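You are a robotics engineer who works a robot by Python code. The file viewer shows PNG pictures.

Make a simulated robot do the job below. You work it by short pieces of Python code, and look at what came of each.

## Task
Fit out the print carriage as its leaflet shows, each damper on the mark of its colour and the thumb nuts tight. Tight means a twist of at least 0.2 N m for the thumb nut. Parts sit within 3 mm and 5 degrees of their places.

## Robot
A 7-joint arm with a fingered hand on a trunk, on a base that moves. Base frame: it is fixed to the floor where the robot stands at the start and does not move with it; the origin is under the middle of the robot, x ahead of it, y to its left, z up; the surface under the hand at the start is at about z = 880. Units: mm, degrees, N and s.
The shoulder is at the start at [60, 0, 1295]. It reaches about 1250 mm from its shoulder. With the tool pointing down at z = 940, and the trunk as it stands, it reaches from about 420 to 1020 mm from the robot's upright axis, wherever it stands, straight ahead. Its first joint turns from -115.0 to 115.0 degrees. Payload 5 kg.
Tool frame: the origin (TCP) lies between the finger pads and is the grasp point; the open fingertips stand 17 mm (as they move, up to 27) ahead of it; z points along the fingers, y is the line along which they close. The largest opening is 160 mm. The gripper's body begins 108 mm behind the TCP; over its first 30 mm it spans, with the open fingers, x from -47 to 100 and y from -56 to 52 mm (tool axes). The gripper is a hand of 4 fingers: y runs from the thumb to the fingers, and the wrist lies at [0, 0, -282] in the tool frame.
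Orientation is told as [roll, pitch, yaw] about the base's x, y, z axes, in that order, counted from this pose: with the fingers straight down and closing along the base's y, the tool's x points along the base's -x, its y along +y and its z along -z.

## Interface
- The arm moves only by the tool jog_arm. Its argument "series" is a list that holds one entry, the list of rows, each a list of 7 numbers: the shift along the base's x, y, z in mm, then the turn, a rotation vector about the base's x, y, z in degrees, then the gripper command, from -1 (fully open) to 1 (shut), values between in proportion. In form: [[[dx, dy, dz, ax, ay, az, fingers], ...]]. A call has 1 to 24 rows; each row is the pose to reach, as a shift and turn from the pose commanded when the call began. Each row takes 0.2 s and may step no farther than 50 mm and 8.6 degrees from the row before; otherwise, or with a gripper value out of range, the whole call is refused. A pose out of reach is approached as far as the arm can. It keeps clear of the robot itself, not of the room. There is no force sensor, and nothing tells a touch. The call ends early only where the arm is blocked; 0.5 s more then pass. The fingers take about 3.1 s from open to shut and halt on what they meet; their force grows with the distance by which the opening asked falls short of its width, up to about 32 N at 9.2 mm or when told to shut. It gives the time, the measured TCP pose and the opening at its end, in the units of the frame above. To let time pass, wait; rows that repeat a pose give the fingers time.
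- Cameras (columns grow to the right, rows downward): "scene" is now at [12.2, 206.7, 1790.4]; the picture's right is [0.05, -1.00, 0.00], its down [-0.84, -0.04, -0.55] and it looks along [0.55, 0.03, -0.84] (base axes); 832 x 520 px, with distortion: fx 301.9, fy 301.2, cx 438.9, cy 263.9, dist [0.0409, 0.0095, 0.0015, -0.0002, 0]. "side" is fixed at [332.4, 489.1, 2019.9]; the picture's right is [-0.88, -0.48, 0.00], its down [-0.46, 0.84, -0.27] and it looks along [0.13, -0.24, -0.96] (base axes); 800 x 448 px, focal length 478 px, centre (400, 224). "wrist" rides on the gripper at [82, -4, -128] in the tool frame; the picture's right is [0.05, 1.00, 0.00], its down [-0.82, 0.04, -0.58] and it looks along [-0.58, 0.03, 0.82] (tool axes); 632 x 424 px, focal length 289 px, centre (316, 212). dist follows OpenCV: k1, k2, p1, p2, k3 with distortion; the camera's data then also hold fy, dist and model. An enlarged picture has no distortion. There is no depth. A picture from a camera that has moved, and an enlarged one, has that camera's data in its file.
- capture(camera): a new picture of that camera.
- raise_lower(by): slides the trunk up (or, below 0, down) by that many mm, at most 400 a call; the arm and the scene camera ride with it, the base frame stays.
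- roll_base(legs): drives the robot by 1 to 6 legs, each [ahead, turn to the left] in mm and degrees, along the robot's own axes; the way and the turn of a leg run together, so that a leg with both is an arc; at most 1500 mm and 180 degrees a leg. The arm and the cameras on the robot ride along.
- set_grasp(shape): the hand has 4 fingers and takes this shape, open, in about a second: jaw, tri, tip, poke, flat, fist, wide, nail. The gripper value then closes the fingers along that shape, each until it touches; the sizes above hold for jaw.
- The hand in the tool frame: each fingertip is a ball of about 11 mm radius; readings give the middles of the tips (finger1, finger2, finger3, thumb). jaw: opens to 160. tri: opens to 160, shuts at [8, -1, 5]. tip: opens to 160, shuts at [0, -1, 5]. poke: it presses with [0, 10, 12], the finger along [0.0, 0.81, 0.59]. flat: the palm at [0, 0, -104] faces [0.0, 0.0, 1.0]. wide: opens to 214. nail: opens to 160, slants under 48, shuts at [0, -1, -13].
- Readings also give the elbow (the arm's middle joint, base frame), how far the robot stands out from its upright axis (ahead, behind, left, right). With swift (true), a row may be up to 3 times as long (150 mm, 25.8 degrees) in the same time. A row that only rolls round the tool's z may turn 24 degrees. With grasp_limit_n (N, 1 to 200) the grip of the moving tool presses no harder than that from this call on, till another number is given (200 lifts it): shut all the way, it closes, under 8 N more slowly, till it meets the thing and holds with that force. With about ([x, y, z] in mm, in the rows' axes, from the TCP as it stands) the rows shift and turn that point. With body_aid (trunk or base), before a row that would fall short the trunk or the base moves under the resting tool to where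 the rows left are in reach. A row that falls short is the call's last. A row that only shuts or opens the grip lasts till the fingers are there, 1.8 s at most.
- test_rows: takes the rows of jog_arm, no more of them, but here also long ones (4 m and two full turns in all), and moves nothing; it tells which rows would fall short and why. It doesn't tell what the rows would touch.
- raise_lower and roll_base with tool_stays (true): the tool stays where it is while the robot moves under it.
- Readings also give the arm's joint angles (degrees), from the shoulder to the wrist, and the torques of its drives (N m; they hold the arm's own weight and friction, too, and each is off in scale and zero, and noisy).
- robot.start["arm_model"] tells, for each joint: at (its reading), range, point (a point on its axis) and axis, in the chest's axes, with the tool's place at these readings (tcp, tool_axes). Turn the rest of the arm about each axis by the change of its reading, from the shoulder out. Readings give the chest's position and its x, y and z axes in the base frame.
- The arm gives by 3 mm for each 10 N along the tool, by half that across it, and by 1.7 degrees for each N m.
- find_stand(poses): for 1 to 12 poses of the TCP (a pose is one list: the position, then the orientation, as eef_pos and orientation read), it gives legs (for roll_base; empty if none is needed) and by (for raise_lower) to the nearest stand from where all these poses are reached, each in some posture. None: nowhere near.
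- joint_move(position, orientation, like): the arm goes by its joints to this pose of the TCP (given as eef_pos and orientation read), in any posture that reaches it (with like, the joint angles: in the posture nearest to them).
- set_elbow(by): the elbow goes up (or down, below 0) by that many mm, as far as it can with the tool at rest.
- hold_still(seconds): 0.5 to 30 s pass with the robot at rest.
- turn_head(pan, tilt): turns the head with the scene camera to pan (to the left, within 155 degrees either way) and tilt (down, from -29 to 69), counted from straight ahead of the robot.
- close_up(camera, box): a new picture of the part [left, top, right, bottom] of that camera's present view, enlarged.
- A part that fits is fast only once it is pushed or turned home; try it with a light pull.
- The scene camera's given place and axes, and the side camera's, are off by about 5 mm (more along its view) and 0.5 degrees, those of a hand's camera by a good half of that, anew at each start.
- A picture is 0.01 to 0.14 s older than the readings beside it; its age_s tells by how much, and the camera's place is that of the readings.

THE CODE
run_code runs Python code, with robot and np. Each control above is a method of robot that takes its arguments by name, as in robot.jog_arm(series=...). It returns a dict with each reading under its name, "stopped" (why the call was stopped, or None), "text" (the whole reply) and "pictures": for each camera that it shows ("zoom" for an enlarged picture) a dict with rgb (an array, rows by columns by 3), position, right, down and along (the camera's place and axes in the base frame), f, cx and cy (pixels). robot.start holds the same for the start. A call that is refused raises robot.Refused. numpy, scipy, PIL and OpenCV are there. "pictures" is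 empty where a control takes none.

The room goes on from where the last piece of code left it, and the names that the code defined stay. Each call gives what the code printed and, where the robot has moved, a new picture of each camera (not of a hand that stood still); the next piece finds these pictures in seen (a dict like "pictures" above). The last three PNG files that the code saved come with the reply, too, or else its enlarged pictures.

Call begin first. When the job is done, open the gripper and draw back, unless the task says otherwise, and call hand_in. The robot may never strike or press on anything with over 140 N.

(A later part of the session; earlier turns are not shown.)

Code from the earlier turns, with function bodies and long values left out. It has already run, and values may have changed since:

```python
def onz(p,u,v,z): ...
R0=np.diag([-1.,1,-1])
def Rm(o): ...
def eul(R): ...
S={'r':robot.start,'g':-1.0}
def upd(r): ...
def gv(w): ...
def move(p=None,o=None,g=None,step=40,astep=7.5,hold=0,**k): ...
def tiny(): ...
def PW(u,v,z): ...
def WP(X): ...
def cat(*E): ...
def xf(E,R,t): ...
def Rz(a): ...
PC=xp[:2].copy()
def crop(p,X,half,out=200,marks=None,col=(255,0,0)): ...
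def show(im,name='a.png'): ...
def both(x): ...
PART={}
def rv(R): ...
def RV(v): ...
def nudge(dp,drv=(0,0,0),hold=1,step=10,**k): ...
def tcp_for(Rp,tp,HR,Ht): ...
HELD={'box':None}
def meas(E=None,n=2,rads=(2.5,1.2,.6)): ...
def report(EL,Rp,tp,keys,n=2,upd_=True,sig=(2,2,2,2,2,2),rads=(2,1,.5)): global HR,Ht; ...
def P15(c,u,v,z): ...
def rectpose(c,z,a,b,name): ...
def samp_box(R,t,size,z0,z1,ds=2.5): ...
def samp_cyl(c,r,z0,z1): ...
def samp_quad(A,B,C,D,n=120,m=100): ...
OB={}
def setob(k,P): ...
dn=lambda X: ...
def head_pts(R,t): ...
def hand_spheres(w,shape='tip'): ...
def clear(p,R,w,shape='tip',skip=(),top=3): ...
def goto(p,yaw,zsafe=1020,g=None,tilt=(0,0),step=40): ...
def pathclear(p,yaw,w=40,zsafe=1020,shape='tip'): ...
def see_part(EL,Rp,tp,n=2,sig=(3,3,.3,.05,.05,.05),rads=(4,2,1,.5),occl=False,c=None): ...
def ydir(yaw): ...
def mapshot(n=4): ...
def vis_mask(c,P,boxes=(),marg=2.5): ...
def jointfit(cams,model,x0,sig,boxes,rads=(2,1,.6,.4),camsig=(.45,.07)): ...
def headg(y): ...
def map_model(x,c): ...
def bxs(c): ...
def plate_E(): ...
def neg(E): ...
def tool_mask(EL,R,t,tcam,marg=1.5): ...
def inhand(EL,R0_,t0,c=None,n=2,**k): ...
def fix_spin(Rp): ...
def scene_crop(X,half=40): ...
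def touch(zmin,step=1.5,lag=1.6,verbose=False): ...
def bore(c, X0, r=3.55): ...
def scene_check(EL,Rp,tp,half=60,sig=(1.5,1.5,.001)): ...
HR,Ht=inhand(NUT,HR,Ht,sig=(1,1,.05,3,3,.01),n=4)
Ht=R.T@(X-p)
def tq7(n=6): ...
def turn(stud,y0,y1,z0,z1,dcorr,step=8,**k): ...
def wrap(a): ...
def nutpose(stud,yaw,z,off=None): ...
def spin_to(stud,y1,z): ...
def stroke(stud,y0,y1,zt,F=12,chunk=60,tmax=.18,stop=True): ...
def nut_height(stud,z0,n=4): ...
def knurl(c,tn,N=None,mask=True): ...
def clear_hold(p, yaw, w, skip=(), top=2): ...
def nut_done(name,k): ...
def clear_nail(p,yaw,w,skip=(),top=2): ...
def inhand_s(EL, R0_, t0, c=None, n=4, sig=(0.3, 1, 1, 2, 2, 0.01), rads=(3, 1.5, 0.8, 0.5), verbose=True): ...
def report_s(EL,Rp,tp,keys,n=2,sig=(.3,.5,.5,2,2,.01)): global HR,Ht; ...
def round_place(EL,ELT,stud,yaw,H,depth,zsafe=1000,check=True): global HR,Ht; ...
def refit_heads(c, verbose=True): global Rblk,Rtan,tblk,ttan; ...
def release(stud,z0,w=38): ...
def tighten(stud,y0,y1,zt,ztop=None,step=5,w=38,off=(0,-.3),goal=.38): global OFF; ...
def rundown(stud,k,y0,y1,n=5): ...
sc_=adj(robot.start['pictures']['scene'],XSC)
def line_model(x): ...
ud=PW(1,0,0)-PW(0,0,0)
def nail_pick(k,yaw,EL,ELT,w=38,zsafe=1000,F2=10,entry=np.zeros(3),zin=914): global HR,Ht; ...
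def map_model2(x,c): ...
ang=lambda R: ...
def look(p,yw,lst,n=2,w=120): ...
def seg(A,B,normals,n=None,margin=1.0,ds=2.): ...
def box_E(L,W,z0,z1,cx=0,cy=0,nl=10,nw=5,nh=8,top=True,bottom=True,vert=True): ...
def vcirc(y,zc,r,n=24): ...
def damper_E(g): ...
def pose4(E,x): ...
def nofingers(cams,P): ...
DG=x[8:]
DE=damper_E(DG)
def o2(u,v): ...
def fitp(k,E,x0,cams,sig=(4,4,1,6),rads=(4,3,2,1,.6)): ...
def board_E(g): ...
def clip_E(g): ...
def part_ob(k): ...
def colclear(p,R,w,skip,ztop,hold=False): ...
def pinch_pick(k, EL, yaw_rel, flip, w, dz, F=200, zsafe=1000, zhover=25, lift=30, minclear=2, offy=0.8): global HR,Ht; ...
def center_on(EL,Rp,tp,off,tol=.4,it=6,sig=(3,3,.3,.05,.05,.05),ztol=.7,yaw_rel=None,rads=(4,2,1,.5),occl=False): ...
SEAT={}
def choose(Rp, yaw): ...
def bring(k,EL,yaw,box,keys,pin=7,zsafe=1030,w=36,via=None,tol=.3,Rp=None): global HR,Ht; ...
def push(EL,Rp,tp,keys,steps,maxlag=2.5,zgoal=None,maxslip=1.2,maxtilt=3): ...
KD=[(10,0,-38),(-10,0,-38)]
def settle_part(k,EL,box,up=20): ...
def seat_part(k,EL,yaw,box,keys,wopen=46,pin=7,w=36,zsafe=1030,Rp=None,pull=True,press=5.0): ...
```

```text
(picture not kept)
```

```python
HR=RV([.2,-3.09,0])@HR; Ht=Ht+[.52,0,-.22]
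def report(EL,Rp,tp,keys,n=2,sig=(.7,.7,.7,1.5,1.5,1.5),rads=(.8,.6,.4)):
    global HR,Ht
    p,R=meas(None,n); R2,t2=inhand(EL,HR,Ht,c=S['cam'],verbose=False,sig=sig,rads=rads); i1=S['hinf']['inl']
    if i1<.85:
        R3,t3=inhand(EL,HR,Ht,c=S['cam'],verbose=False,sig=(2,2,2,4,4,3),rads=(3,2,1,.5))
        if S['hinf']['inl']>i1: R2,t2=R3,t3; i1=S['hinf']['inl']
    keys=np.array(keys,float); e=(p+(t2+keys@R2.T)@R.T)-(tp+keys@Rp.T); ea=WP(e+[*PC,0])
    print('off',ea.mean(0),'rot',rv(R@R2@Rp.T).round(1),'slip %.1f'%np.linalg.norm(t2-Ht),'lag %.1f'%(p-S['cp'])[2],'inl %.2f %.2f'%(S['inf']['inl'],i1))
    HR,Ht=R2,t2; return ea,p-S['cp']
def finish(k,EL,Rp,box,keys,steps,wopen=46,pull=True,press=5.0,ztol=1.0):
    tp=SEAT[k][1]; e,lag=push(EL,Rp,tp,keys,steps,maxlag=2.2)
    if e[:,2].max()>ztol or np.abs(e[:,:2]).max()>1.2: print('NOT SEATED'); return False
    nudge([0,0,lag[2]-press-.6],hold=2); e,lag=report(EL,Rp,tp,keys)
    if pull:
        nudge([0,0,lag[2]+2.7]); e2,lag=report(EL,Rp,tp,keys); print('pull: rose %.2f at lag %.1f'%(e2[:,2].mean()-e[:,2].mean(),lag[2]))
        nudge([0,0,lag[2]-4.5-max(0,e2[:,2].mean()-.3)]); p,R=meas(); lag=p-S['cp']
    nudge([0,0,lag[2]-.5]); move(g=gv(wopen),hold=3); HELD['box']=None
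    settle_part(k,EL,box); return True
def seat_part(k,EL,yaw,box,keys,wopen=46,pin=7,w=36,zsafe=1030,Rp=None,**kw):
    Rp,tp=bring(k,EL,yaw,box,keys,pin=pin,w=w,zsafe=zsafe,Rp=Rp); S['Rp']=Rp
    return finish(k,EL,Rp,box,keys,[1.7,1.7,2,2,2,2,1.5,1.5,1.5],wopen,**kw)
DB=((36,16),-38,0)
finish('green',DE,choose(SEAT['green'][0],-66),DB,KD,[1.5]*4)
# tilted, thin-side pinch for the orange damper
x=PART['orange']
for rel in (0,180):
    for lean in (0,10,20,30):
        yw=x[3]+rel; R=RV(Rz(x[3])@[0,-lean,0])@Rm([0,0,yw]); p=x[:3]+[0,0,-10]-R@[0,0,5.5]
        print(rel,lean,clear(p,R,28,skip=['orange'],top=2),clear_hold(p,R,16,['orange'],2),(R[:,2]).round(2))
tiny()
```

```text
off [-0.27 -0.51 -0.07] rot [ 1.9  0.7 -0. ] slip 0.5 lag 0.4 inl 0.97 0.86
off [-0.15 -0.09 -0.1 ] rot [ 0.4  0.3 -0.1] slip 0.3 lag 1.8 inl 0.97 0.96
off [-0.14 -0.15 -0.1 ] rot [ 0.2  0.4 -0.1] slip 0.3 lag 3.0 inl 0.97 0.94
off [-0.06 -0.18 -0.28] rot [ 0.2  0.5 -0.1] slip 0.3 lag 5.2 inl 0.96 0.91
off [-0.27 -0.07  0.21] rot [ 0.2  0.3 -0.1] slip 0.6 lag -1.7 inl 0.97 0.93
pull: rose 0.49 at lag -1.7
part off(u,v,z) [ 0.03 -0.03  0.17] rot [0.49 0.15 0.01] n 80 inl 0.96
0 0 [(2.3, 'leaflet'), (20.9, 'board1')] [(2.3, 'leaflet'), (20.6, 'board1')] [ 0.  0. -1.]
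0 10 [(17.1, 'board1'), (24.9, 'leaflet')] [(16.3, 'board1'), (23.7, 'leaflet')] [-0.01  0.17 -0.98]
0 20 [(12.7, 'board1'), (28.9, 'leaflet')] [(11.1, 'board1'), (26.6, 'leaflet')] [-0.03  0.34 -0.94]
0 30 [(8.0, 'board1'), (30.7, 'leaflet')] [(6.1, 'board1'), (29.6, 'leaflet')] [-0.04  0.5  -0.87]
180 0 [(-6.0, 'leaflet'), (23.4, 'board1')] [(-6.0, 'leaflet'), (7.9, 'bar2')] [ 0.  0. -1.]
180 10 [(6.7, 'leaflet'), (20.4, 'bar2')] [(2.7, 'bar2'), (6.7, 'leaflet')] [-0.01  0.17 -0.98]
180 20 [(14.5, 'bar2'), (17.1, 'board1')] [(-2.4, 'bar2'), (14.9, 'board1')] [-0.03  0.34 -0.94]
180 30 [(8.4, 'bar2'), (12.4, 'board1')] [(-7.0, 'bar2'), (9.6, 'board1')] [-0.04  0.5  -0.87]
at 1494 s; pictures: scene, wrist, side, t.png
```

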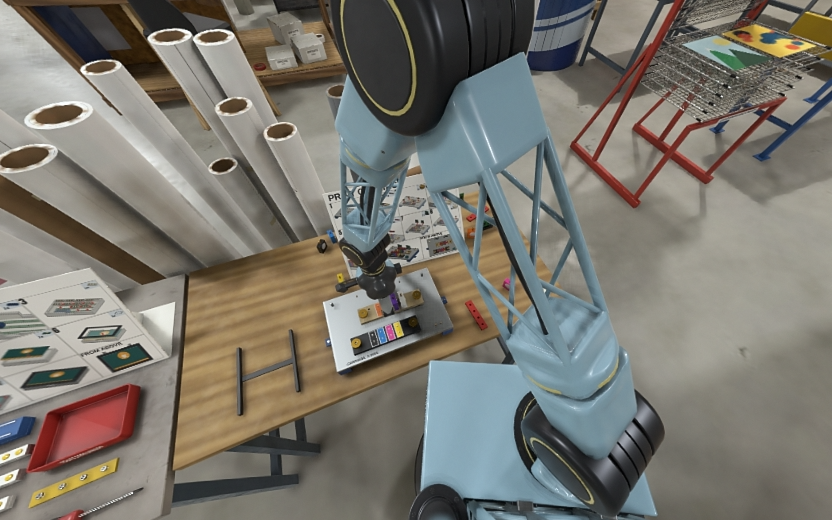

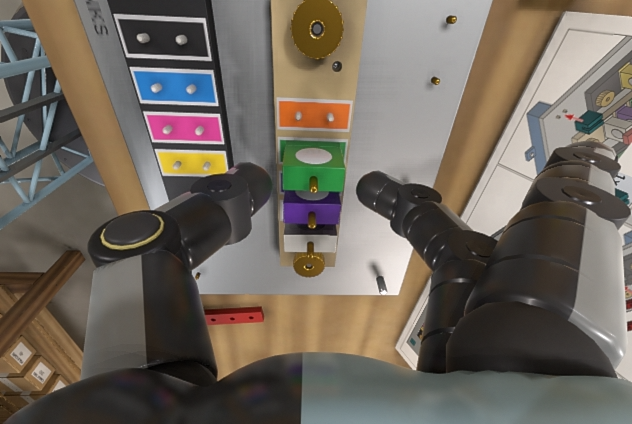

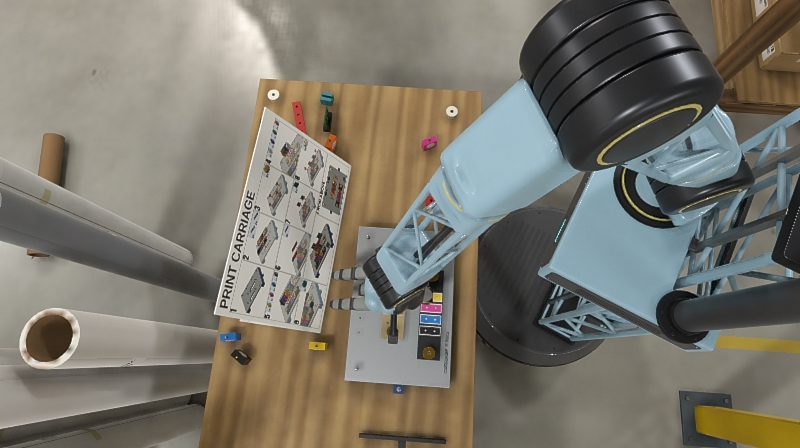

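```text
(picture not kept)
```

```python
def relocate(k,EL,yaw_rel,flip,pitch,w,dest,dyaw,grip_down=11,entry=np.zeros(3),zhover=22,zsafe=1030,via=(),F=15,minclear=5,lift=None):
    global HR,Ht
    x=PART[k]; yaw=x[3]+yaw_rel+flip; R=Rm([0,pitch,yaw]); tp=np.array(x[:3]); Rp=Rz(x[3])
    off=np.array([0,0,-grip_down])-R@[0,-.8,5.5]; pt=tp+off; ph=pt+[0,0,zhover]; E0=ph+entry
    pts=[pt+[0,0,h] for h in np.linspace(0,zhover,4)]+[ph+entry*s for s in np.linspace(0,1,6)]+[np.r_[E0[:2],h] for h in np.arange(E0[2],zsafe,10)]
    col=min(clear(q,R,w,skip=[k],top=1)[0] for q in pts); ch=min(clear_hold(q,R,w-12,[k],1)[0] for q in pts); pc=pathclear(E0,yaw,w,zsafe); print('clear',pc,col,ch); assert pc[0]>8 and col[0]>minclear
    goto(E0,yaw,zsafe=zsafe,g=gv(w),tilt=(0,pitch)); move(ph,step=12,hold=1); sg=(3,3,.3,.05,.05,4)
    p,R,Rp,tp=center_on(EL,Rp,tp,off+[0,0,zhover],sig=sg,tol=1,it=2,ztol=2,rads=(5,3,2,1,.5),occl=True)
    nudge([0,0,-zhover],step=8); tp[2]=x[2]
    p,R,Rp,tp=center_on(EL,Rp,tp,off,sig=sg,tol=.6,it=4,ztol=1,occl=True); z0=S['cp'][2]; HR=R.T@Rp; Ht=R.T@(tp-p)
    move(g=1,hold=8,grasp_limit_n=6); move(g=1,hold=4,grasp_limit_n=F); upd(robot.hold_still(seconds=1))
    nudge([0,0,zhover if lift is None else lift],step=8)
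    if np.any(entry): nudge(entry,step=12)
    HR,Ht=inhand(EL,HR,Ht,sig=(2,2,1,4,4,4)); print('w',S['r']['gripper_width']); del OB[k]
    if dest is None: return
    move([S['cp'][0],S['cp'][1],zsafe],step=25)
    for q,yw in via: move(q,[0,pitch,yw])
    setdown(k,EL,dest,x[3]+dyaw,yaw+dyaw,w,x[2],zsafe)
def setdown(k,EL,dest,a,yaw,w,ztop,zsafe=1030):
    global HR,Ht
    pt,Rt=tcp_for(Rz(a),np.r_[dest,ztop+10],HR,Ht); e=eul(Rt); e[2]=yaw+wrap(e[2]-yaw)
    print('dest',pathclear(pt,e[2],w,zsafe),clear_hold(pt-[0,0,10],Rt,w),clear(pt-[0,0,10],Rt,w)); assert clear_hold(pt-[0,0,10],Rt,w)[0][0]>8
    goto(pt,e[2],zsafe=zsafe,tilt=e[:2]); HR,Ht=inhand(EL,HR,Ht,sig=(2,2,1,4,4,4))
    pt,Rt=tcp_for(Rz(a),np.r_[dest,ztop+2.5],HR,Ht); move(pt,Rt,step=5,hold=1); touch(pt[2]-5,step=1,lag=1.2)
    move(g=gv(w),hold=3); nudge([0,0,30],step=10)
    p,R,Rp,tp=see_part(EL,Rz(a),np.r_[dest,ztop],sig=(3,3,.3,.05,.05,4),rads=(5,3,2,1,.5),occl=True); PART[k]=np.r_[tp[:2],ztop,ang(Rp)]; part_ob(k); print(k,PART[k],'inl',S['pinf']['inl'])
nudge([0,0,45],step=20); move([520,80,1030],20); move([620,20,1030],95)
relocate('orange',DE,0,0,-12,28,(610,-30),15); tiny()
```

```text
clear (38.5, 'leaflet') (16.2, 'board1') (14.9, 'board1')
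centred 1 [-0.45  0.43 -0.26] dyaw 0.0 part [733.66 117.76 917.27] inl 0.96
centred 0 [ 0.1  -0.55 -0.53] dyaw 0.0 part [733.04 117.99 917.51] inl 0.90
in hand t [-2.3   0.66 -5.48] tilt [ 2.48 13.08 -0.49] n 69 inl 0.99
w 13.2
dest (37.7, 'leaflet') [(1.4, 'pink'), (8.7, 'roller2')] [(17.6, 'roller2'), (28.6, 'pink'), (inf, 'aL')]
Traceback (most recent call last):
  File "code94", line 28, in <module>
    relocate('orange',DE,0,0,-12,28,(610,-30),15); tiny()
    ~~~~~~~~^^^^^^^^^^^^^^^^^^^^^^^^^^^^^^^^^^^^^
  File "code94", line 18, in relocate
    setdown(k,EL,dest,x[3]+dyaw,yaw+dyaw,w,x[2],zsafe)
    ~~~~~~~^^^^^^^^^^^^^^^^^^^^^^^^^^^^^^^^^^^^^^^^^^^
  File "code94", line 22, in setdown
    print('dest',pathclear(pt,e[2],w,zsafe),clear_hold(pt-[0,0,10],Rt,w),clear(pt-[0,0,10],Rt,w)); assert clear_hold(pt-[0,0,10],Rt,w)[0][0]>8
                                                                                                          ^^^^^^^^^^^^^^^^^^^^^^^^^^^^^^^^^^^^
AssertionError
at 1513 s; pictures: scene, wrist, side, 4943_zoom.png, 4944_zoom.png, 4945_zoom.png
```

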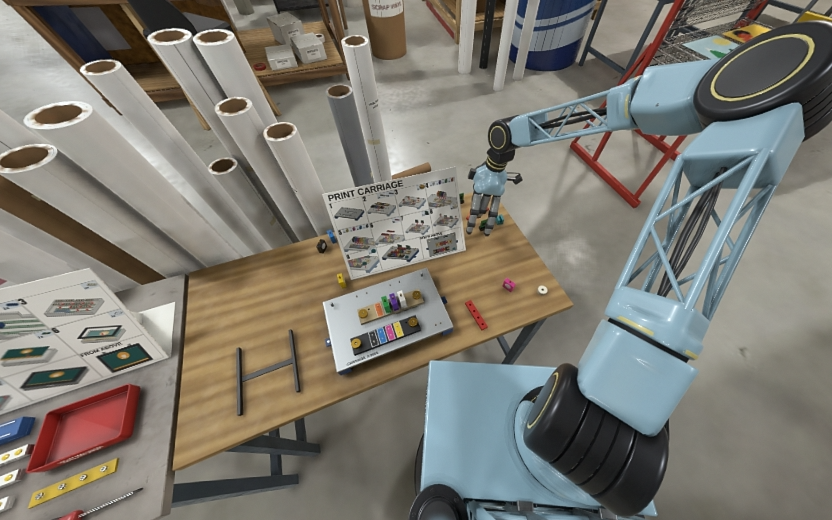

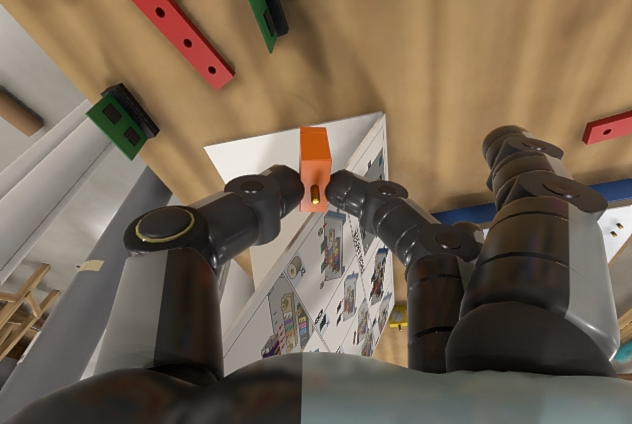

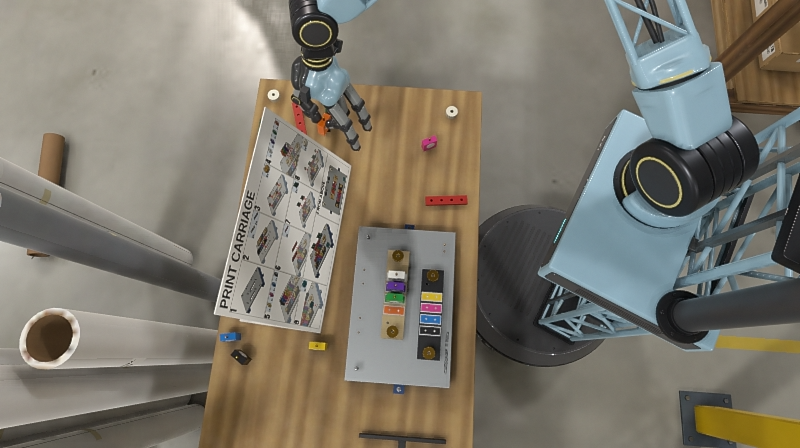

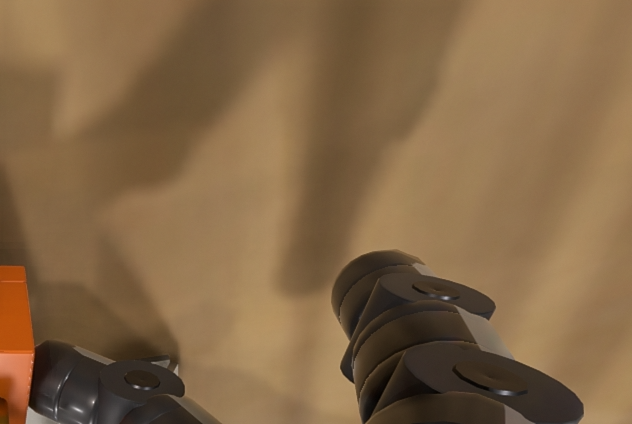

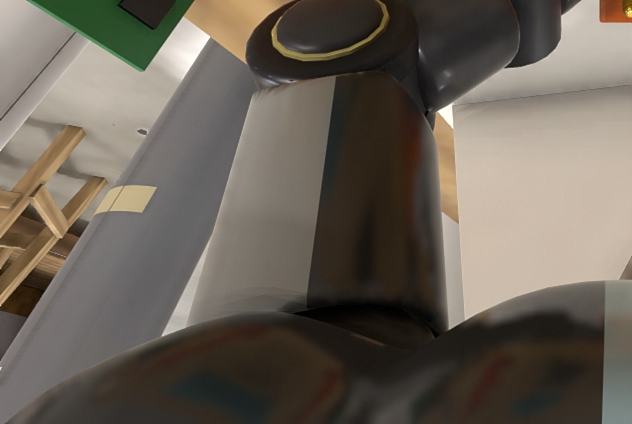

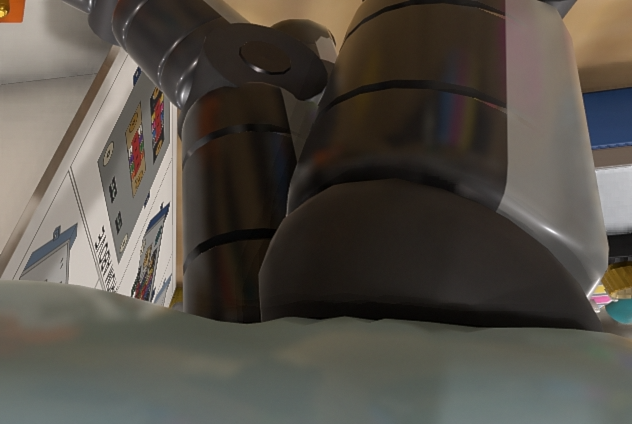

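```python
tiny()
setdown('orange',DE,(665,-45),80,80,28,917.4)
nudge([0,0,50],step=20)
pinch_pick('orange',DE,90,-180,48,-5,F=25,zsafe=1000,lift=45)
move([S['cp'][0],S['cp'][1],1030],step=25); move([540,80,1030],-50)
seat_part('orange',DE,-66,DB,KD)
```

```text
dest (37.7, 'leaflet') [(13.6, 'pink'), (47.4, 'roller2')] [(13.6, 'pink'), (47.4, 'roller2'), (95.9, 'clip')]
in hand t [-1.36  0.98 -5.63] tilt [ 3.53 12.19 -1.98] n 49 inl 0.80
orange [665.69 -46.1  917.4   79.37] inl 0.6666666666666666
yaw -10.6 clear (60.1, 'orange') (40.9, 'board1') (40.9, 'board1')
centred 3 [ 0.57 -0.61  0.8 ] dyaw 0.2 part [666.49 -47.68 917.2 ] inl 0.84
centred 2 [ 0.21 -0.23  0.03] dyaw -0.2 part [665.59 -46.77 917.32] inl 0.86
in hand t [-0.42  1.45 -5.15] tilt [  0.89   0.91 -89.93] n 67 inl 0.84
w 30.7
in hand t [-0.11  1.32 -5.58] tilt [  0.99   0.69 -89.76] n 69 inl 1.00
w 30.7 [ 29.4  95.    3.6 -30.1  94.9   5. ]
clear (37.1, 'green') (8.5, 'green')
in hand t [-0.26  1.36 -5.68] tilt [  0.87   1.28 -89.83] n 69 inl 1.00
align 12 it False err [-0.16 -0.46 -0.01 -0.2  -0.37 -0.03] rot [-0.15 -0.15 -0.29] n 357 inl 0.99
off [-0.43  0.51  6.03] rot [-0.2  0.1  0.6] slip 0.2 lag -0.2 inl 0.98 0.87
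off [0.02 0.27 4.37] rot [-0.4 -0.1  0.4] slip 0.3 lag -0.4 inl 0.98 0.89
off [-0.35  0.26  3.2 ] rot [-0.2  0.1  0.6] slip 0.0 lag 0.4 inl 0.98 0.89
off [-0.53  0.36  0.84] rot [-0.4 -0.1  0.4] slip 0.1 lag -0.1 inl 0.98 0.86
off [-0.16 -0.19  0.03] rot [-0.   0.2  0.2] slip 0.2 lag 1.1 inl 0.99 0.90
off [-0.09 -0.2  -0.09] rot [-0.   0.3  0.3] slip 0.2 lag 2.9 inl 0.98 0.87
off [-0.13 -0.21 -0.02] rot [0.  0.3 0. ] slip 0.4 lag 5.2 inl 0.98 0.96
off [-0.33 -0.28  0.33] rot [ 0.4  0.6 -0.3] slip 0.6 lag -1.7 inl 0.98 0.86
pull: rose 0.35 at lag -1.7
part off(u,v,z) [ 0.04 -0.06  0.1 ] rot [0.42 0.17 0.31] n 80 inl 0.95
at 1562 s; pictures: scene, wrist, side, t.png
```

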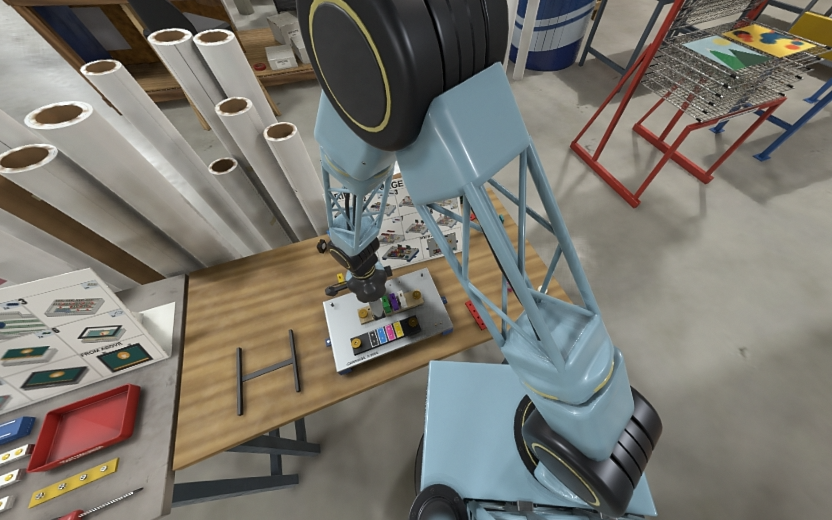

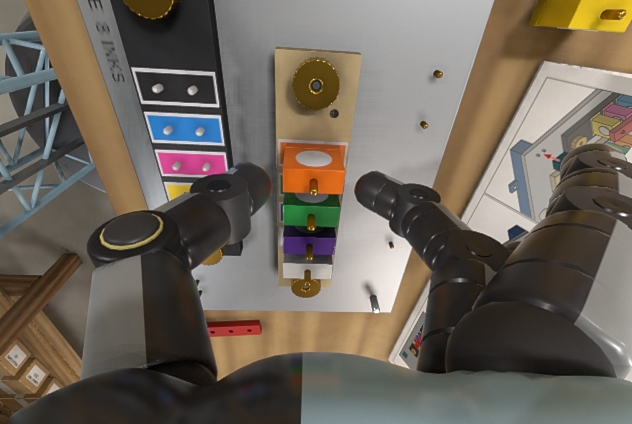

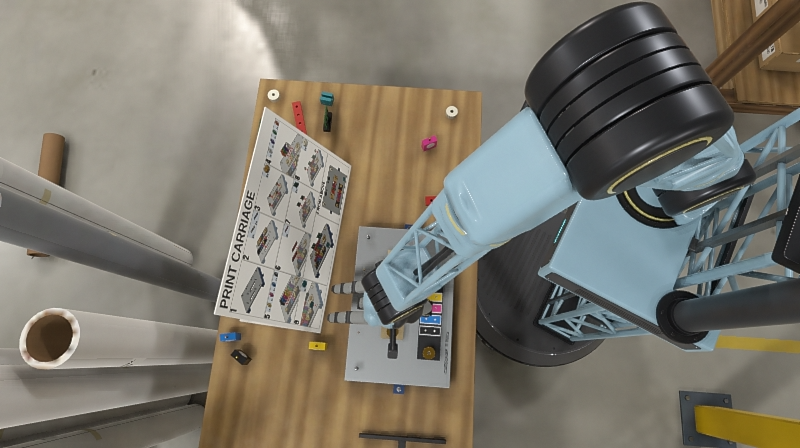

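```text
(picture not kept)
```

```python
tiny()
for k in ('yellow','pink','blue','blackd'):
    x=PART[k]
    for rel in (90,-90,0,180):
        w=46 if rel%180 else 26; out=[]
        for pitch in (-25,-12,0,12,25):
            R=Rm([0,pitch,x[3]+rel]); p=x[:3]+[0,0,-9]-R@[0,0,5.5]
            a=min(clear(p+[0,0,h],R,w,skip=[k],top=1)[0] for h in (0,10,22)); b=clear_hold(p,R,w-12,[k],1)[0]; c=min(clear(p+[0,0,h],R,w,skip=[k],top=1)[0] for h in range(30,130,12))
            if a[0]>3: out.append('p%d: %s hold %s col %s'%(pitch,a,b,c))
        if out: print(k,rel,'yaw %.0f'%wrap(x[3]+rel),' | '.join(out))
print(colclear(SEAT['yellow'][1]+[0,0,-4],114.4,46,[],1030),colclear(SEAT['pink'][1]+[0,0,-4],114.4,46,[],1030))
```

```text
yellow -90 yaw -66 p-25: (8.9, 'plate') hold (13.3, 'plate') col (9.8, 'leaflet') | p-12: (7.9, 'leaflet') hold (9.5, 'leaflet') col (2.0, 'leaflet')
pink 90 yaw 141 p-25: (21.3, 'roller2') hold (10.0, 'roller2') col (44.8, 'roller2') | p-12: (28.2, 'roller2') hold (10.1, 'roller2') col (52.2, 'roller2') | p0: (34.4, 'roller2') hold (12.8, 'roller2') col (59.2, 'roller2') | p12: (40.9, 'roller2') hold (17.6, 'roller2') col (65.8, 'roller2') | p25: (48.0, 'roller2') hold (23.9, 'roller2') col (71.7, 'roller2')
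pink -90 yaw -39 p-25: (57.8, 'roller2') hold (61.8, 'roller2') col (69.2, 'roller2') | p-12: (57.8, 'roller2') hold (61.7, 'roller2') col (69.2, 'roller2') | p0: (56.9, 'roller2') hold (60.5, 'roller2') col (69.2, 'roller2') | p12: (54.6, 'roller2') hold (57.9, 'roller2') col (69.2, 'roller2') | p25: (50.4, 'roller2') hold (53.0, 'roller2') col (68.8, 'roller2')
pink 0 yaw 51 p-25: (30.1, 'bar1') hold (30.1, 'bar1') col (52.1, 'bar1') | p-12: (34.1, 'bar1') hold (33.6, 'bar1') col (58.5, 'bar1') | p0: (28.1, 'bar1') hold (28.1, 'bar1') col (57.5, 'bar1') | p12: (21.4, 'bar1') hold (21.4, 'bar1') col (50.7, 'bar1') | p25: (13.8, 'bar1') hold (13.8, 'bar1') col (42.9, 'bar1')
pink 180 yaw -129 p-25: (74.4, 'roller2') hold (52.5, 'roller2') col (83.7, 'roller2') | p-12: (73.0, 'roller2') hold (48.2, 'roller2') col (83.9, 'roller2') | p0: (66.5, 'roller2') hold (45.6, 'roller2') col (84.0, 'roller2') | p12: (58.6, 'roller2') hold (44.8, 'roller2') col (77.9, 'roller2') | p25: (48.7, 'roller2') hold (46.0, 'roller2') col (70.2, 'roller2')
blue 90 yaw 123 p-25: (16.5, 'foot') hold (0.3, 'foot') col (-9.7, 'leaflet') | p-12: (12.3, 'leaflet') hold (6.7, 'foot') col (-10.1, 'leaflet') | p0: (14.2, 'leaflet') hold (12.9, 'foot') col (-10.9, 'leaflet') | p12: (20.8, 'blackd') hold (18.8, 'blackd') col (-10.9, 'leaflet') | p25: (21.1, 'blackd') hold (18.7, 'blackd') col (-10.6, 'leaflet')
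blackd 0 yaw 171 p-12: (17.2, 'tubes') hold (6.7, 'foot') col (-10.9, 'leaflet') | p0: (18.5, 'leaflet') hold (12.9, 'foot') col (-10.3, 'leaflet') | p12: (16.6, 'leaflet') hold (8.5, 'foot') col (-10.1, 'leaflet') | p25: (16.6, 'foot') hold (2.2, 'foot') col (-10.8, 'leaflet')
blackd 180 yaw -9 p-25: (20.8, 'blue') hold (20.6, 'blue') col (20.3, 'leaflet') | p-12: (20.8, 'blue') hold (20.6, 'blue') col (14.0, 'leaflet') | p0: (20.8, 'blue') hold (20.2, 'blue') col (9.9, 'leaflet') | p12: (19.4, 'blue') hold (17.8, 'blue') col (10.9, 'leaflet')
(7.4, 'green') (7.5, 'orange')
at 1562 s; pictures: t.png
```

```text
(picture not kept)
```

```python
tiny()
for nm,a,b in (('H1',(291,331),(298,391)),('H2',(239,349),(240,414))):
    A,B=onz(sc_,*a,890),onz(sc_,*b,890); print(WP(A),WP(B)); d=B-A
    setob(nm,samp_box(Rz(np.degrees(np.arctan2(d[1],d[0]))),(A+B)/2,(np.linalg.norm(d)+10,22),-10,10))
nudge([0,0,45],step=20); move(PW(-120,40,1030),-66)
relocate('yellow',DE,-90,0,-25,46,PW(-235,235,0)[:2],0,grip_down=9,zsafe=1010)
nudge([0,0,30],step=20)
pinch_pick('yellow',DE,-90,0,48,-4,F=25,zsafe=1000,lift=45)
```

```text
[-288.4   71.1  890. ] [-289.4  -113.96  890.  ]
[-433.95   71.82  890.  ] [-434.07 -112.98  890.  ]
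clear (-4.0, 'leaflet') (9.6, 'plate') (8.2, 'leaflet')
Traceback (most recent call last):
  File "code97", line 6, in <module>
    relocate('yellow',DE,-90,0,-25,46,PW(-235,235,0)[:2],0,grip_down=9,zsafe=1010)
    ~~~~~~~~^^^^^^^^^^^^^^^^^^^^^^^^^^^^^^^^^^^^^^^^^^^^^^^^^^^^^^^^^^^^^^^^^^^^^^
  File "code94", line 6, in relocate
    col=min(clear(q,R,w,skip=[k],top=1)[0] for q in pts); ch=min(clear_hold(q,R,w-12,[k],1)[0] for q in pts); pc=pathclear(E0,yaw,w,zsafe); print('clear',pc,col,ch); assert pc[0]>8 and col[0]>minclear
                                                                                                                                                                             ^^^^^^^^^^^^^^^^^^^^^^^^^^^
AssertionError
at 1564 s; pictures: scene, wrist, side, t.png
```

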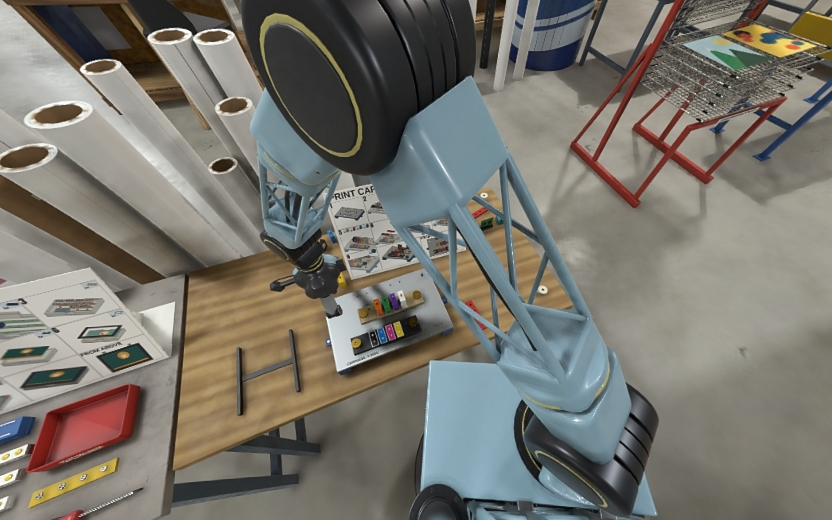

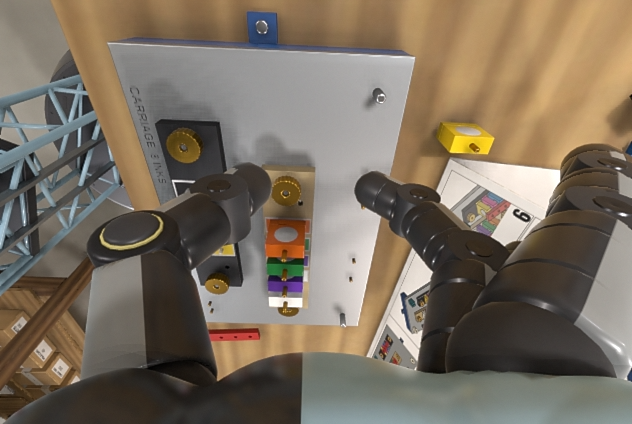

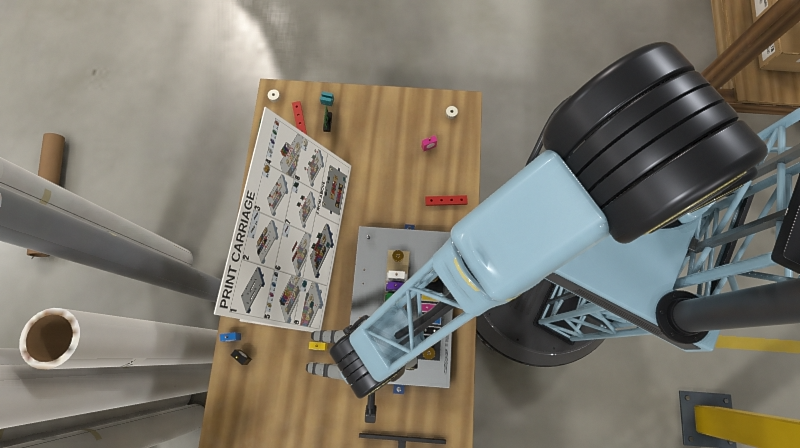

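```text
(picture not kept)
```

```python
tiny()
def pathclear(p,yaw,w=40,zsafe=1020,shape='tip',tilt=(0,0)):
    c=S['cp'].copy(); c[2]=max(c[2],zsafe); q=np.array([p[0],p[1],max(zsafe,p[2])]); e0=eul(S['cR']); e0[2]+=360*np.round((S['yaw']-e0[2])/360); e1=np.array([*tilt,yaw])
    return min(clear(c+(q-c)*s,Rm(e0+(e1-e0)*s),w,shape,top=1)[0] for s in np.linspace(0,1,15))
def relocate(k,EL,yaw_rel,flip,pitch,w,dest,dyaw,grip_down=11,entry=np.zeros(3),zhover=22,zsafe=1030,via=(),F=15,minclear=5,lift=None):
    global HR,Ht
    x=PART[k]; yaw=x[3]+yaw_rel+flip; R=Rm([0,pitch,yaw]); tp=np.array(x[:3]); Rp=Rz(x[3])
    off=np.array([0,0,-grip_down])-R@[0,-.8,5.5]; pt=tp+off; ph=pt+[0,0,zhover]; E0=ph+entry
    pts=[pt+[0,0,h] for h in np.linspace(0,zhover,4)]+[np.r_[E0[:2],h] for h in np.arange(E0[2],zsafe,10)]; side=[ph+entry*s for s in np.linspace(0,1,8)]
    col=min([clear(q,R,w,skip=[k],top=1)[0] for q in pts]+[clear(q,R,w,skip=[] if np.any(entry) else [k],top=1)[0] for q in side]); ch=min(clear_hold(q,R,w-12,[k],1)[0] for q in pts+side); pc=pathclear(E0,yaw,w,zsafe,tilt=(0,pitch)); print('yaw',yaw,'clear',pc,col,ch); assert pc[0]>8 and col[0]>minclear
    goto(E0,yaw,zsafe=zsafe,g=gv(w),tilt=(0,pitch)); move(ph,step=12,hold=1); sg=(3,3,.3,.05,.05,4)
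    p,R,Rp,tp=center_on(EL,Rp,tp,off+[0,0,zhover],sig=sg,tol=1,it=2,ztol=2,rads=(5,3,2,1,.5),occl=True)
    nudge([0,0,-zhover],step=8); tp[2]=x[2]
    p,R,Rp,tp=center_on(EL,Rp,tp,off,sig=sg,tol=.6,it=4,ztol=1,occl=True); z0=S['cp'][2]; HR=R.T@Rp; Ht=R.T@(tp-p)
    move(g=1,hold=8,grasp_limit_n=6); move(g=1,hold=4,grasp_limit_n=F); upd(robot.hold_still(seconds=1))
    nudge([0,0,zhover if lift is None else lift],step=8)
    if np.any(entry): nudge(entry,step=12)
    HR,Ht=inhand(EL,HR,Ht,sig=(2,2,1,4,4,4)); print('w',S['r']['gripper_width']); del OB[k]
    if dest is None: return
    move([S['cp'][0],S['cp'][1],zsafe],step=25)
    for q,yw in via: move(q,[0,pitch,yw])
    setdown(k,EL,dest,x[3]+dyaw,yaw+dyaw,w,x[2],zsafe)
def setdown(k,EL,dest,a,yaw,w,ztop,zsafe=1030):
    global HR,Ht
    pt,Rt=tcp_for(Rz(a),np.r_[dest,ztop+10],HR,Ht); e=eul(Rt); e[2]=yaw+wrap(e[2]-yaw); pc=pathclear(pt,e[2],w,zsafe,tilt=e[:2])
    print('dest',pc,clear_hold(pt-[0,0,10],Rt,w)); assert clear_hold(pt-[0,0,10],Rt,w)[0][0]>8 and pc[0]>8
    goto(pt,e[2],zsafe=zsafe,tilt=e[:2]); HR,Ht=inhand(EL,HR,Ht,sig=(2,2,1,4,4,4))
    pt,Rt=tcp_for(Rz(a),np.r_[dest,ztop+2.5],HR,Ht); move(pt,Rt,step=5,hold=1); touch(pt[2]-5,step=1,lag=1.2)
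    move(g=gv(w),hold=3); nudge([0,0,30],step=10)
    p,R,Rp,tp=see_part(EL,Rz(a),np.r_[dest,ztop],sig=(3,3,.3,.05,.05,4),rads=(5,3,2,1,.5),occl=True); PART[k]=np.r_[tp[:2],ztop,ang(Rp)]; part_ob(k); print(k,PART[k],'inl',S['pinf']['inl'])
move(PW(-190,80,1010),[0,-20,-66])
relocate('yellow',DE,-90,0,-22,48,PW(-235,235,0)[:2],0,grip_down=9,zsafe=1000,entry=-ud*50,zhover=30,minclear=4)
nudge([0,0,30],step=20)
pinch_pick('yellow',DE,-90,0,48,-4,F=25,zsafe=990,lift=45)
```

```text
yaw -65.58179350306673 clear (51.6, 'aL') (9.0, 'plate') (13.5, 'plate')
centred 0 [-0.42 -0.8   0.99] dyaw 0.0 part [505.22 559.   917.38] inl 0.84
centred 4 [-0.26  0.22 -0.74] dyaw 0.0 part [505.53 558.19 917.5 ] inl 0.76
in hand t [-3.43  0.81 -2.35] tilt [-16.69  19.15 -88.19] n 67 inl 0.69
w 31.7
dest (59.2, 'leaflet') [(40.2, 'blackd'), (83.9, 'plate')]
in hand t [-3.6   0.89 -1.96] tilt [-16.77  19.06 -87.74] n 67 inl 0.75
yellow [498.84 697.51 917.4   25.21] inl 0.825
yaw -64.8 clear (51.4, 'yellow') (38.5, 'blackd') (35.2, 'blackd')
centred 1 [-0.04  0.17  0.91] dyaw -0.2 part [497.91 698.42 917.37] inl 0.77
centred 1 [-0.3  -0.17  0.76] dyaw 0.1 part [498.66 698.45 917.13] inl 0.78
in hand t [ 0.29  0.12 -5.67] tilt [  0.72  -0.16 -89.81] n 66 inl 0.79
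w 30.9
in hand t [-0.27  0.21 -5.13] tilt [  0.33   0.59 -89.96] n 68 inl 0.97
w 30.9 [ 30.2  94.7   3.2 -30.1  94.3   4.7]
at 1603 s; pictures: scene, wrist, side, t.png
```

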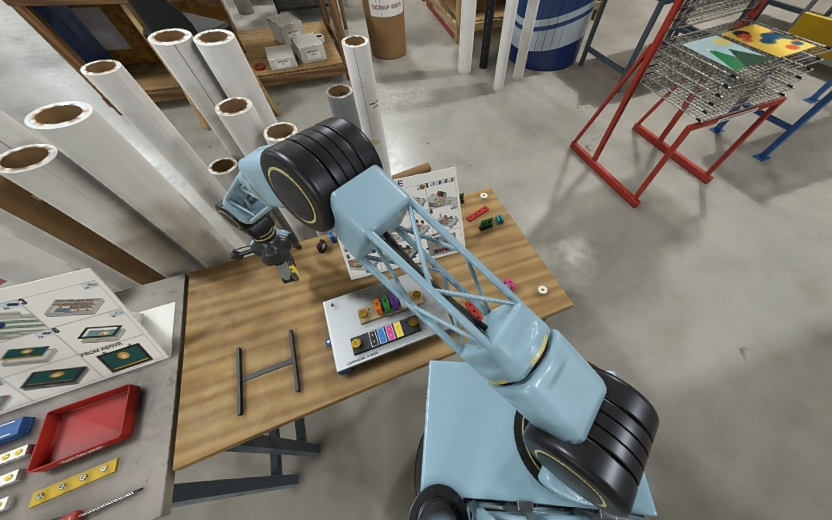

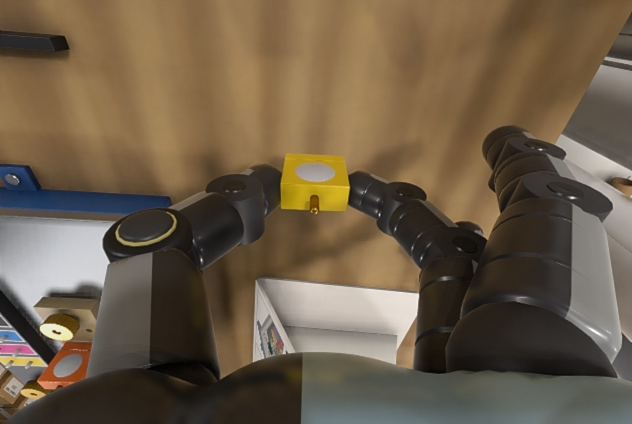

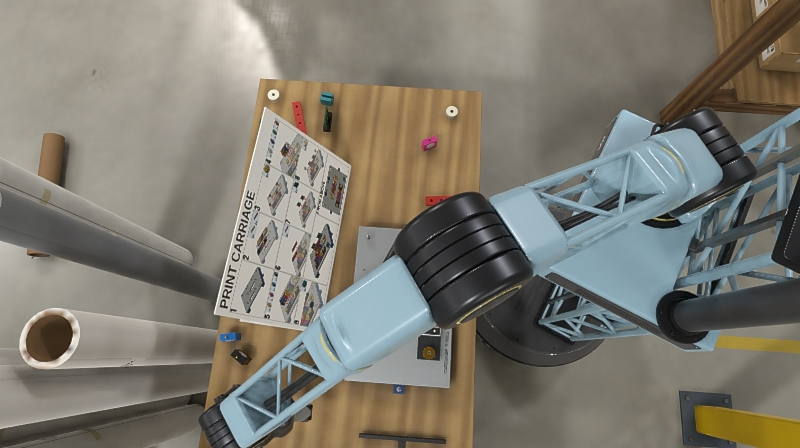

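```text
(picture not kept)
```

```python
tiny()
move([S['cp'][0],S['cp'][1],1040],step=25); move(PW(-200,20,1040),-30); move(PW(-120,-50,1040),100)
ok=seat_part('yellow',DE,114.4,DB,KD,wopen=44,zsafe=1040)
if ok:
    nudge([0,0,50],step=20); move([470,150,1040],30)
    pinch_pick('pink',DE,-90,0,48,-4,F=25,zsafe=1040,lift=45)
    move([S['cp'][0],S['cp'][1],1040],step=25); move([450,200,1040],100)
    ok=seat_part('pink',DE,114.4,DB,KD,wopen=44,zsafe=1040)
```

```text
clear (56.2, 'orange') (10.9, 'green')
in hand t [-0.29  0.21 -5.02] tilt [  0.28   0.87 -89.8 ] n 66 inl 0.95
align 11 it True err [0.07 0.05 0.03 0.02 0.16 0.08] rot [ 0.02 -0.14  0.35] n 303 inl 0.97
off [ 3.58 -0.84  7.42] rot [-4.7 -0.4  0.5] slip 1.0 lag -0.0 inl 0.97 0.79
NOT SEATED
at 1620 s; pictures: scene, wrist, side, t.png
```

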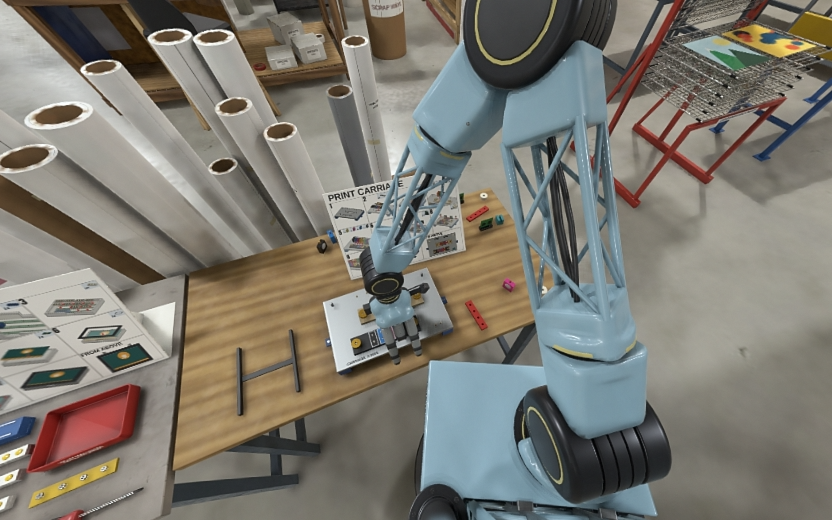

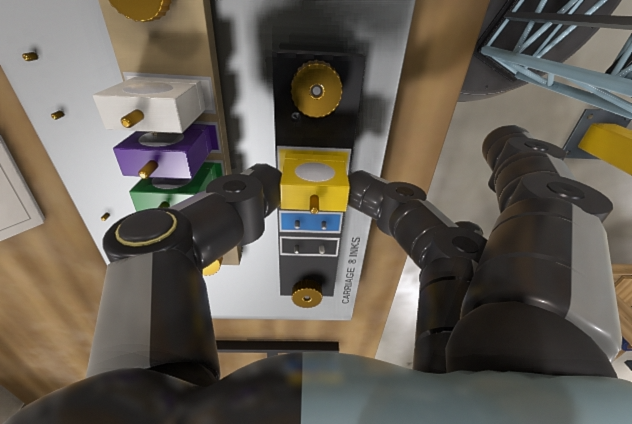

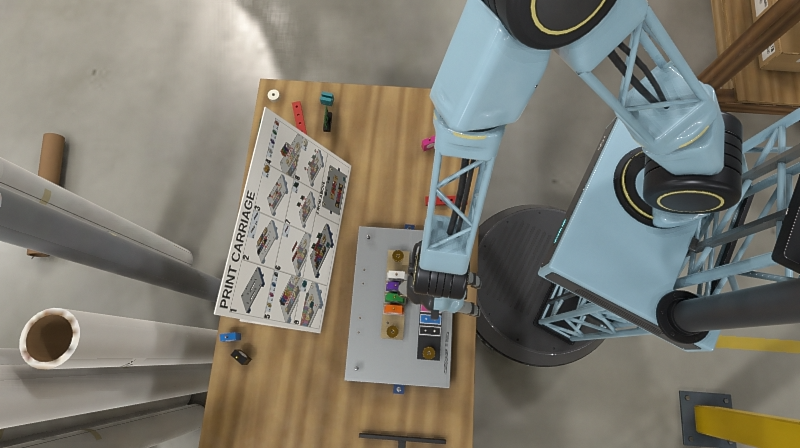

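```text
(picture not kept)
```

```python
HR=RV([.28,.87,-89.8])@R0; Ht=np.array([-.29,.21,-5.02])
L_,W_,H_,zc,r_,dy=DG
DE2=cat(box_E(L_,W_,-H_+9,0,bottom=False),vcirc(W_/2+dy,zc,r_,32),vcirc(-W_/2-dy,zc,r_,32))
H0,T0=HR.copy(),Ht.copy()
HR,Ht=inhand(DE2,HR,Ht,sig=(.7,.7,.7,1.5,1.5,1.5),n=4,rads=(1.5,.8,.4))
show(np.hstack([crop(S['tcam'],Ht+[0,0,15],32,450,xf(DE,H0,T0)[0]),crop(S['tcam'],Ht+[0,0,15],32,450,S['hE'][0])]))
```

```text
in hand t [-0.49  0.23 -4.93] tilt [ -0.53   1.83 -89.9 ] n 62 inl 0.97
at 1620 s; pictures: a.png
```

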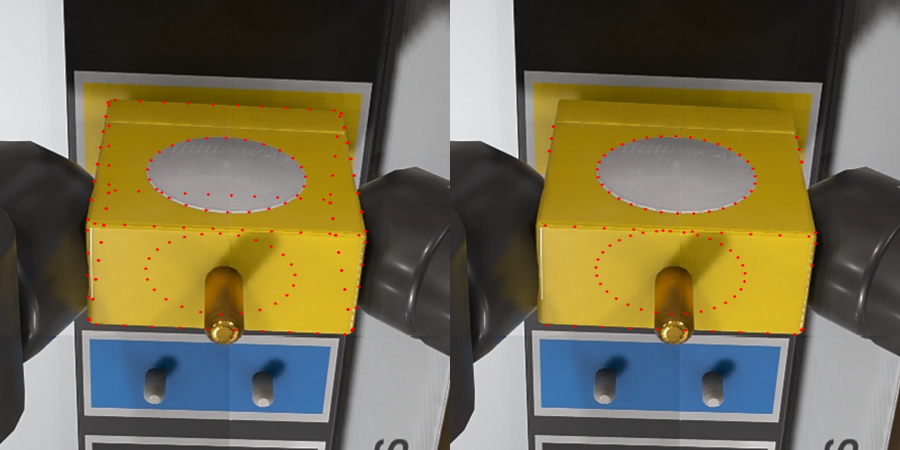

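```python
tiny(); HR,Ht=H0,T0
def report(EL,Rp,tp,keys,n=2,sig=None,rads=(.7,.5,.4)):
    global HR,Ht
    p,R=meas(None,n); R2,t2=inhand(EL,HR,Ht,c=S['cam'],verbose=False,sig=(.4,.4,.5,.7,.7,.7),rads=rads); i1=S['hinf']['inl']
    if i1<.7:
        R3,t3=inhand(EL,HR,Ht,c=S['cam'],verbose=False,sig=(2,2,2,4,4,3),rads=(3,2,1,.5))
        if S['hinf']['inl']>i1+.12: R2,t2=R3,t3; i1=S['hinf']['inl']
    keys=np.array(keys,float); e=(p+(t2+keys@R2.T)@R.T)-(tp+keys@Rp.T); ea=WP(e+[*PC,0])
    print('off',ea.mean(0),'rot',rv(R@R2@Rp.T).round(1),'slip %.1f'%np.linalg.norm(t2-Ht),'lag %.1f'%(p-S['cp'])[2],'inl %.2f %.2f'%(S['inf']['inl'],i1))
    HR,Ht=R2,t2; return ea,p-S['cp']
ok=finish('yellow',DE,S['Rp'],DB,KD,[1.7,2,2,2,1.5,1.5,1.5],44)
if ok:
    nudge([0,0,50],step=20); move([470,150,1040],30)
    pinch_pick('pink',DE,-90,0,48,-4,F=25,zsafe=1040,lift=45)
    move([S['cp'][0],S['cp'][1],1040],step=25); move([450,200,1040],100)
    ok=seat_part('pink',DE,114.4,DB,KD,wopen=44,zsafe=1040)
```

```text
off [ 0.16 -0.49  4.62] rot [ 0.  0. -0.] slip 0.2 lag 0.0 inl 0.96 0.82
off [ 0.02 -0.07  2.62] rot [-0.4 -0.1 -0. ] slip 0.2 lag 0.1 inl 0.96 0.80
off [0.24 0.22 0.14] rot [-0.7 -0.2  0.1] slip 0.3 lag -0.6 inl 0.96 0.77
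off [ 0.2   0.09 -0.05] rot [-0.4 -0.4  0.1] slip 0.2 lag 1.0 inl 0.97 0.92
off [ 0.25  0.03 -0.05] rot [-0.4 -0.4  0.4] slip 0.2 lag 2.2 inl 0.97 0.88
off [ 0.18  0.06 -0.23] rot [-0.7 -0.6  0.2] slip 0.5 lag 5.0 inl 0.96 0.88
off [0.5  0.08 0.5 ] rot [-0.8 -0.6  0.1] slip 0.5 lag -1.5 inl 0.97 0.94
pull: rose 0.73 at lag -1.5
part off(u,v,z) [-0.58 -0.09 -0.59] rot [-0.97 -0.5  -0.03] n 80 inl 0.95
yaw -39.1 clear (86.8, 'white') (56.2, 'roller2') (59.7, 'roller2')
centred 1 [ 0.46  0.5  -0.84] dyaw -0.0 part [516.76  -3.63 917.41] inl 0.97
centred 2 [0.16 0.06 0.51] dyaw -0.3 part [516.59  -3.76 917.14] inl 0.94
in hand t [-0.92 -0.62 -3.98] tilt [  0.17   1.2  -89.49] n 66 inl 0.89
w 31.9
in hand t [-0.61 -0.65 -4.33] tilt [  0.38   0.95 -89.54] n 65 inl 0.91
w 31.9 [ 29.9  95.1   4.  -29.6  94.6   4.2]
clear (43.8, 'yellow') (7.7, 'yellow')
in hand t [-0.64 -0.6  -4.55] tilt [ -0.11   1.67 -89.85] n 56 inl 0.88
align 6 it True err [-0.    0.29 -0.04  0.05  0.19  0.01] rot [-0.09 -0.22 -0.34] n 253 inl 0.99
off [0.15 0.25 6.5 ] rot [-0.1 -0.   0.4] slip 0.1 lag -0.0 inl 0.98 0.88
off [0.14 0.6  5.42] rot [-0.3 -0.2  0.5] slip 0.4 lag 0.2 inl 0.97 0.84
off [0.13 0.63 3.26] rot [-0.7 -0.1  0.4] slip 0.0 lag 0.1 inl 0.98 0.78
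off [ 0.78 -0.47  0.99] rot [-0.7 -0.2  0.4] slip 0.2 lag -0.0 inl 0.97 0.71
off [ 0.2  -0.42 -0.45] rot [-0.5  0.   0.5] slip 0.2 lag 0.4 inl 0.97 0.76
off [-0.48 -0.23 -0.63] rot [-0.3 -0.1  0.7] slip 0.3 lag 2.2 inl 0.98 0.80
off [-1.05 -0.33 -1.14] rot [0.2 0.1 0.6] slip 0.4 lag 4.9 inl 0.97 0.83
off [-0.21 -0.12  2.32] rot [-0.2  0.1  0.6] slip 0.6 lag 1.1 inl 0.98 0.74
pull: rose 3.46 at lag 1.1
part off(u,v,z) [ 0.04 -0.36 -0.43] rot [0.07 0.13 0.2 ] n 51 inl 0.94
at 1669 s; pictures: scene, wrist, side, t.png
```

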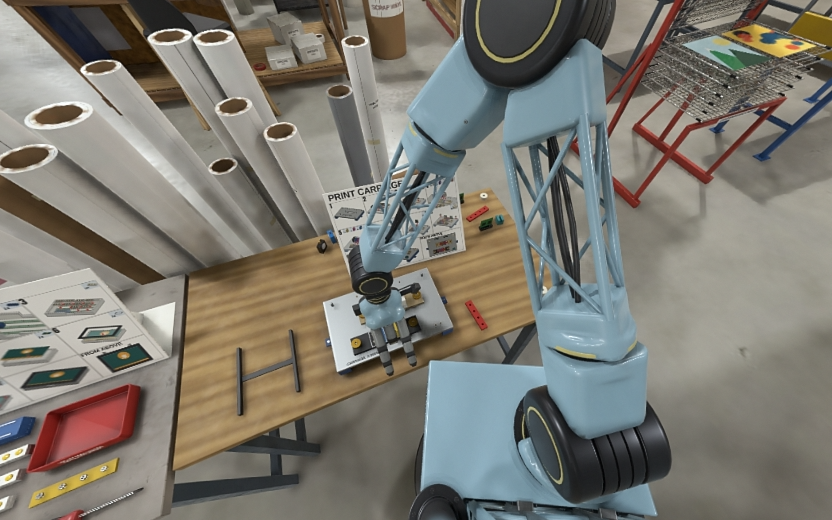

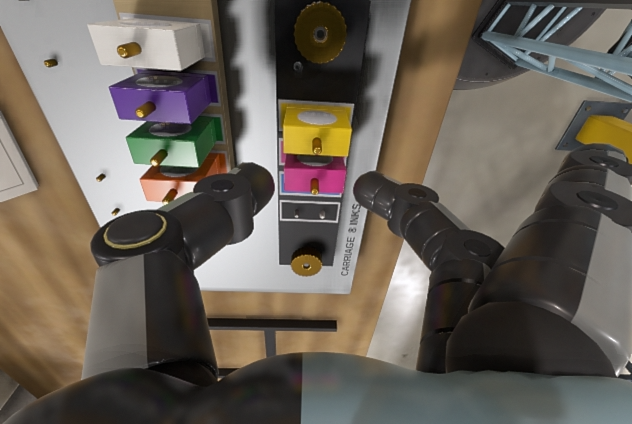

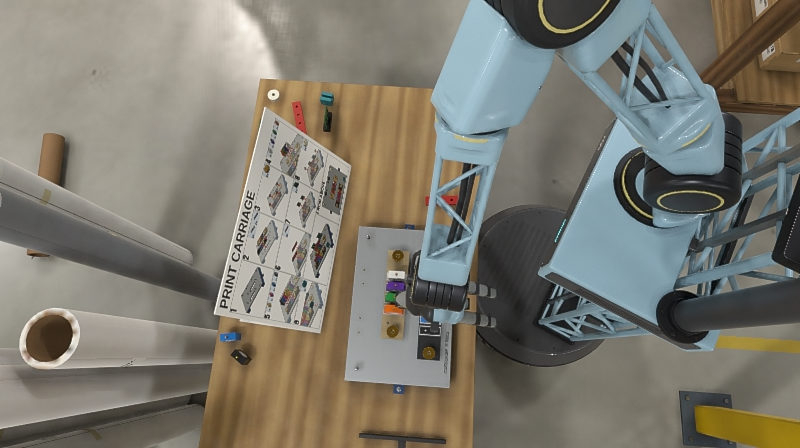

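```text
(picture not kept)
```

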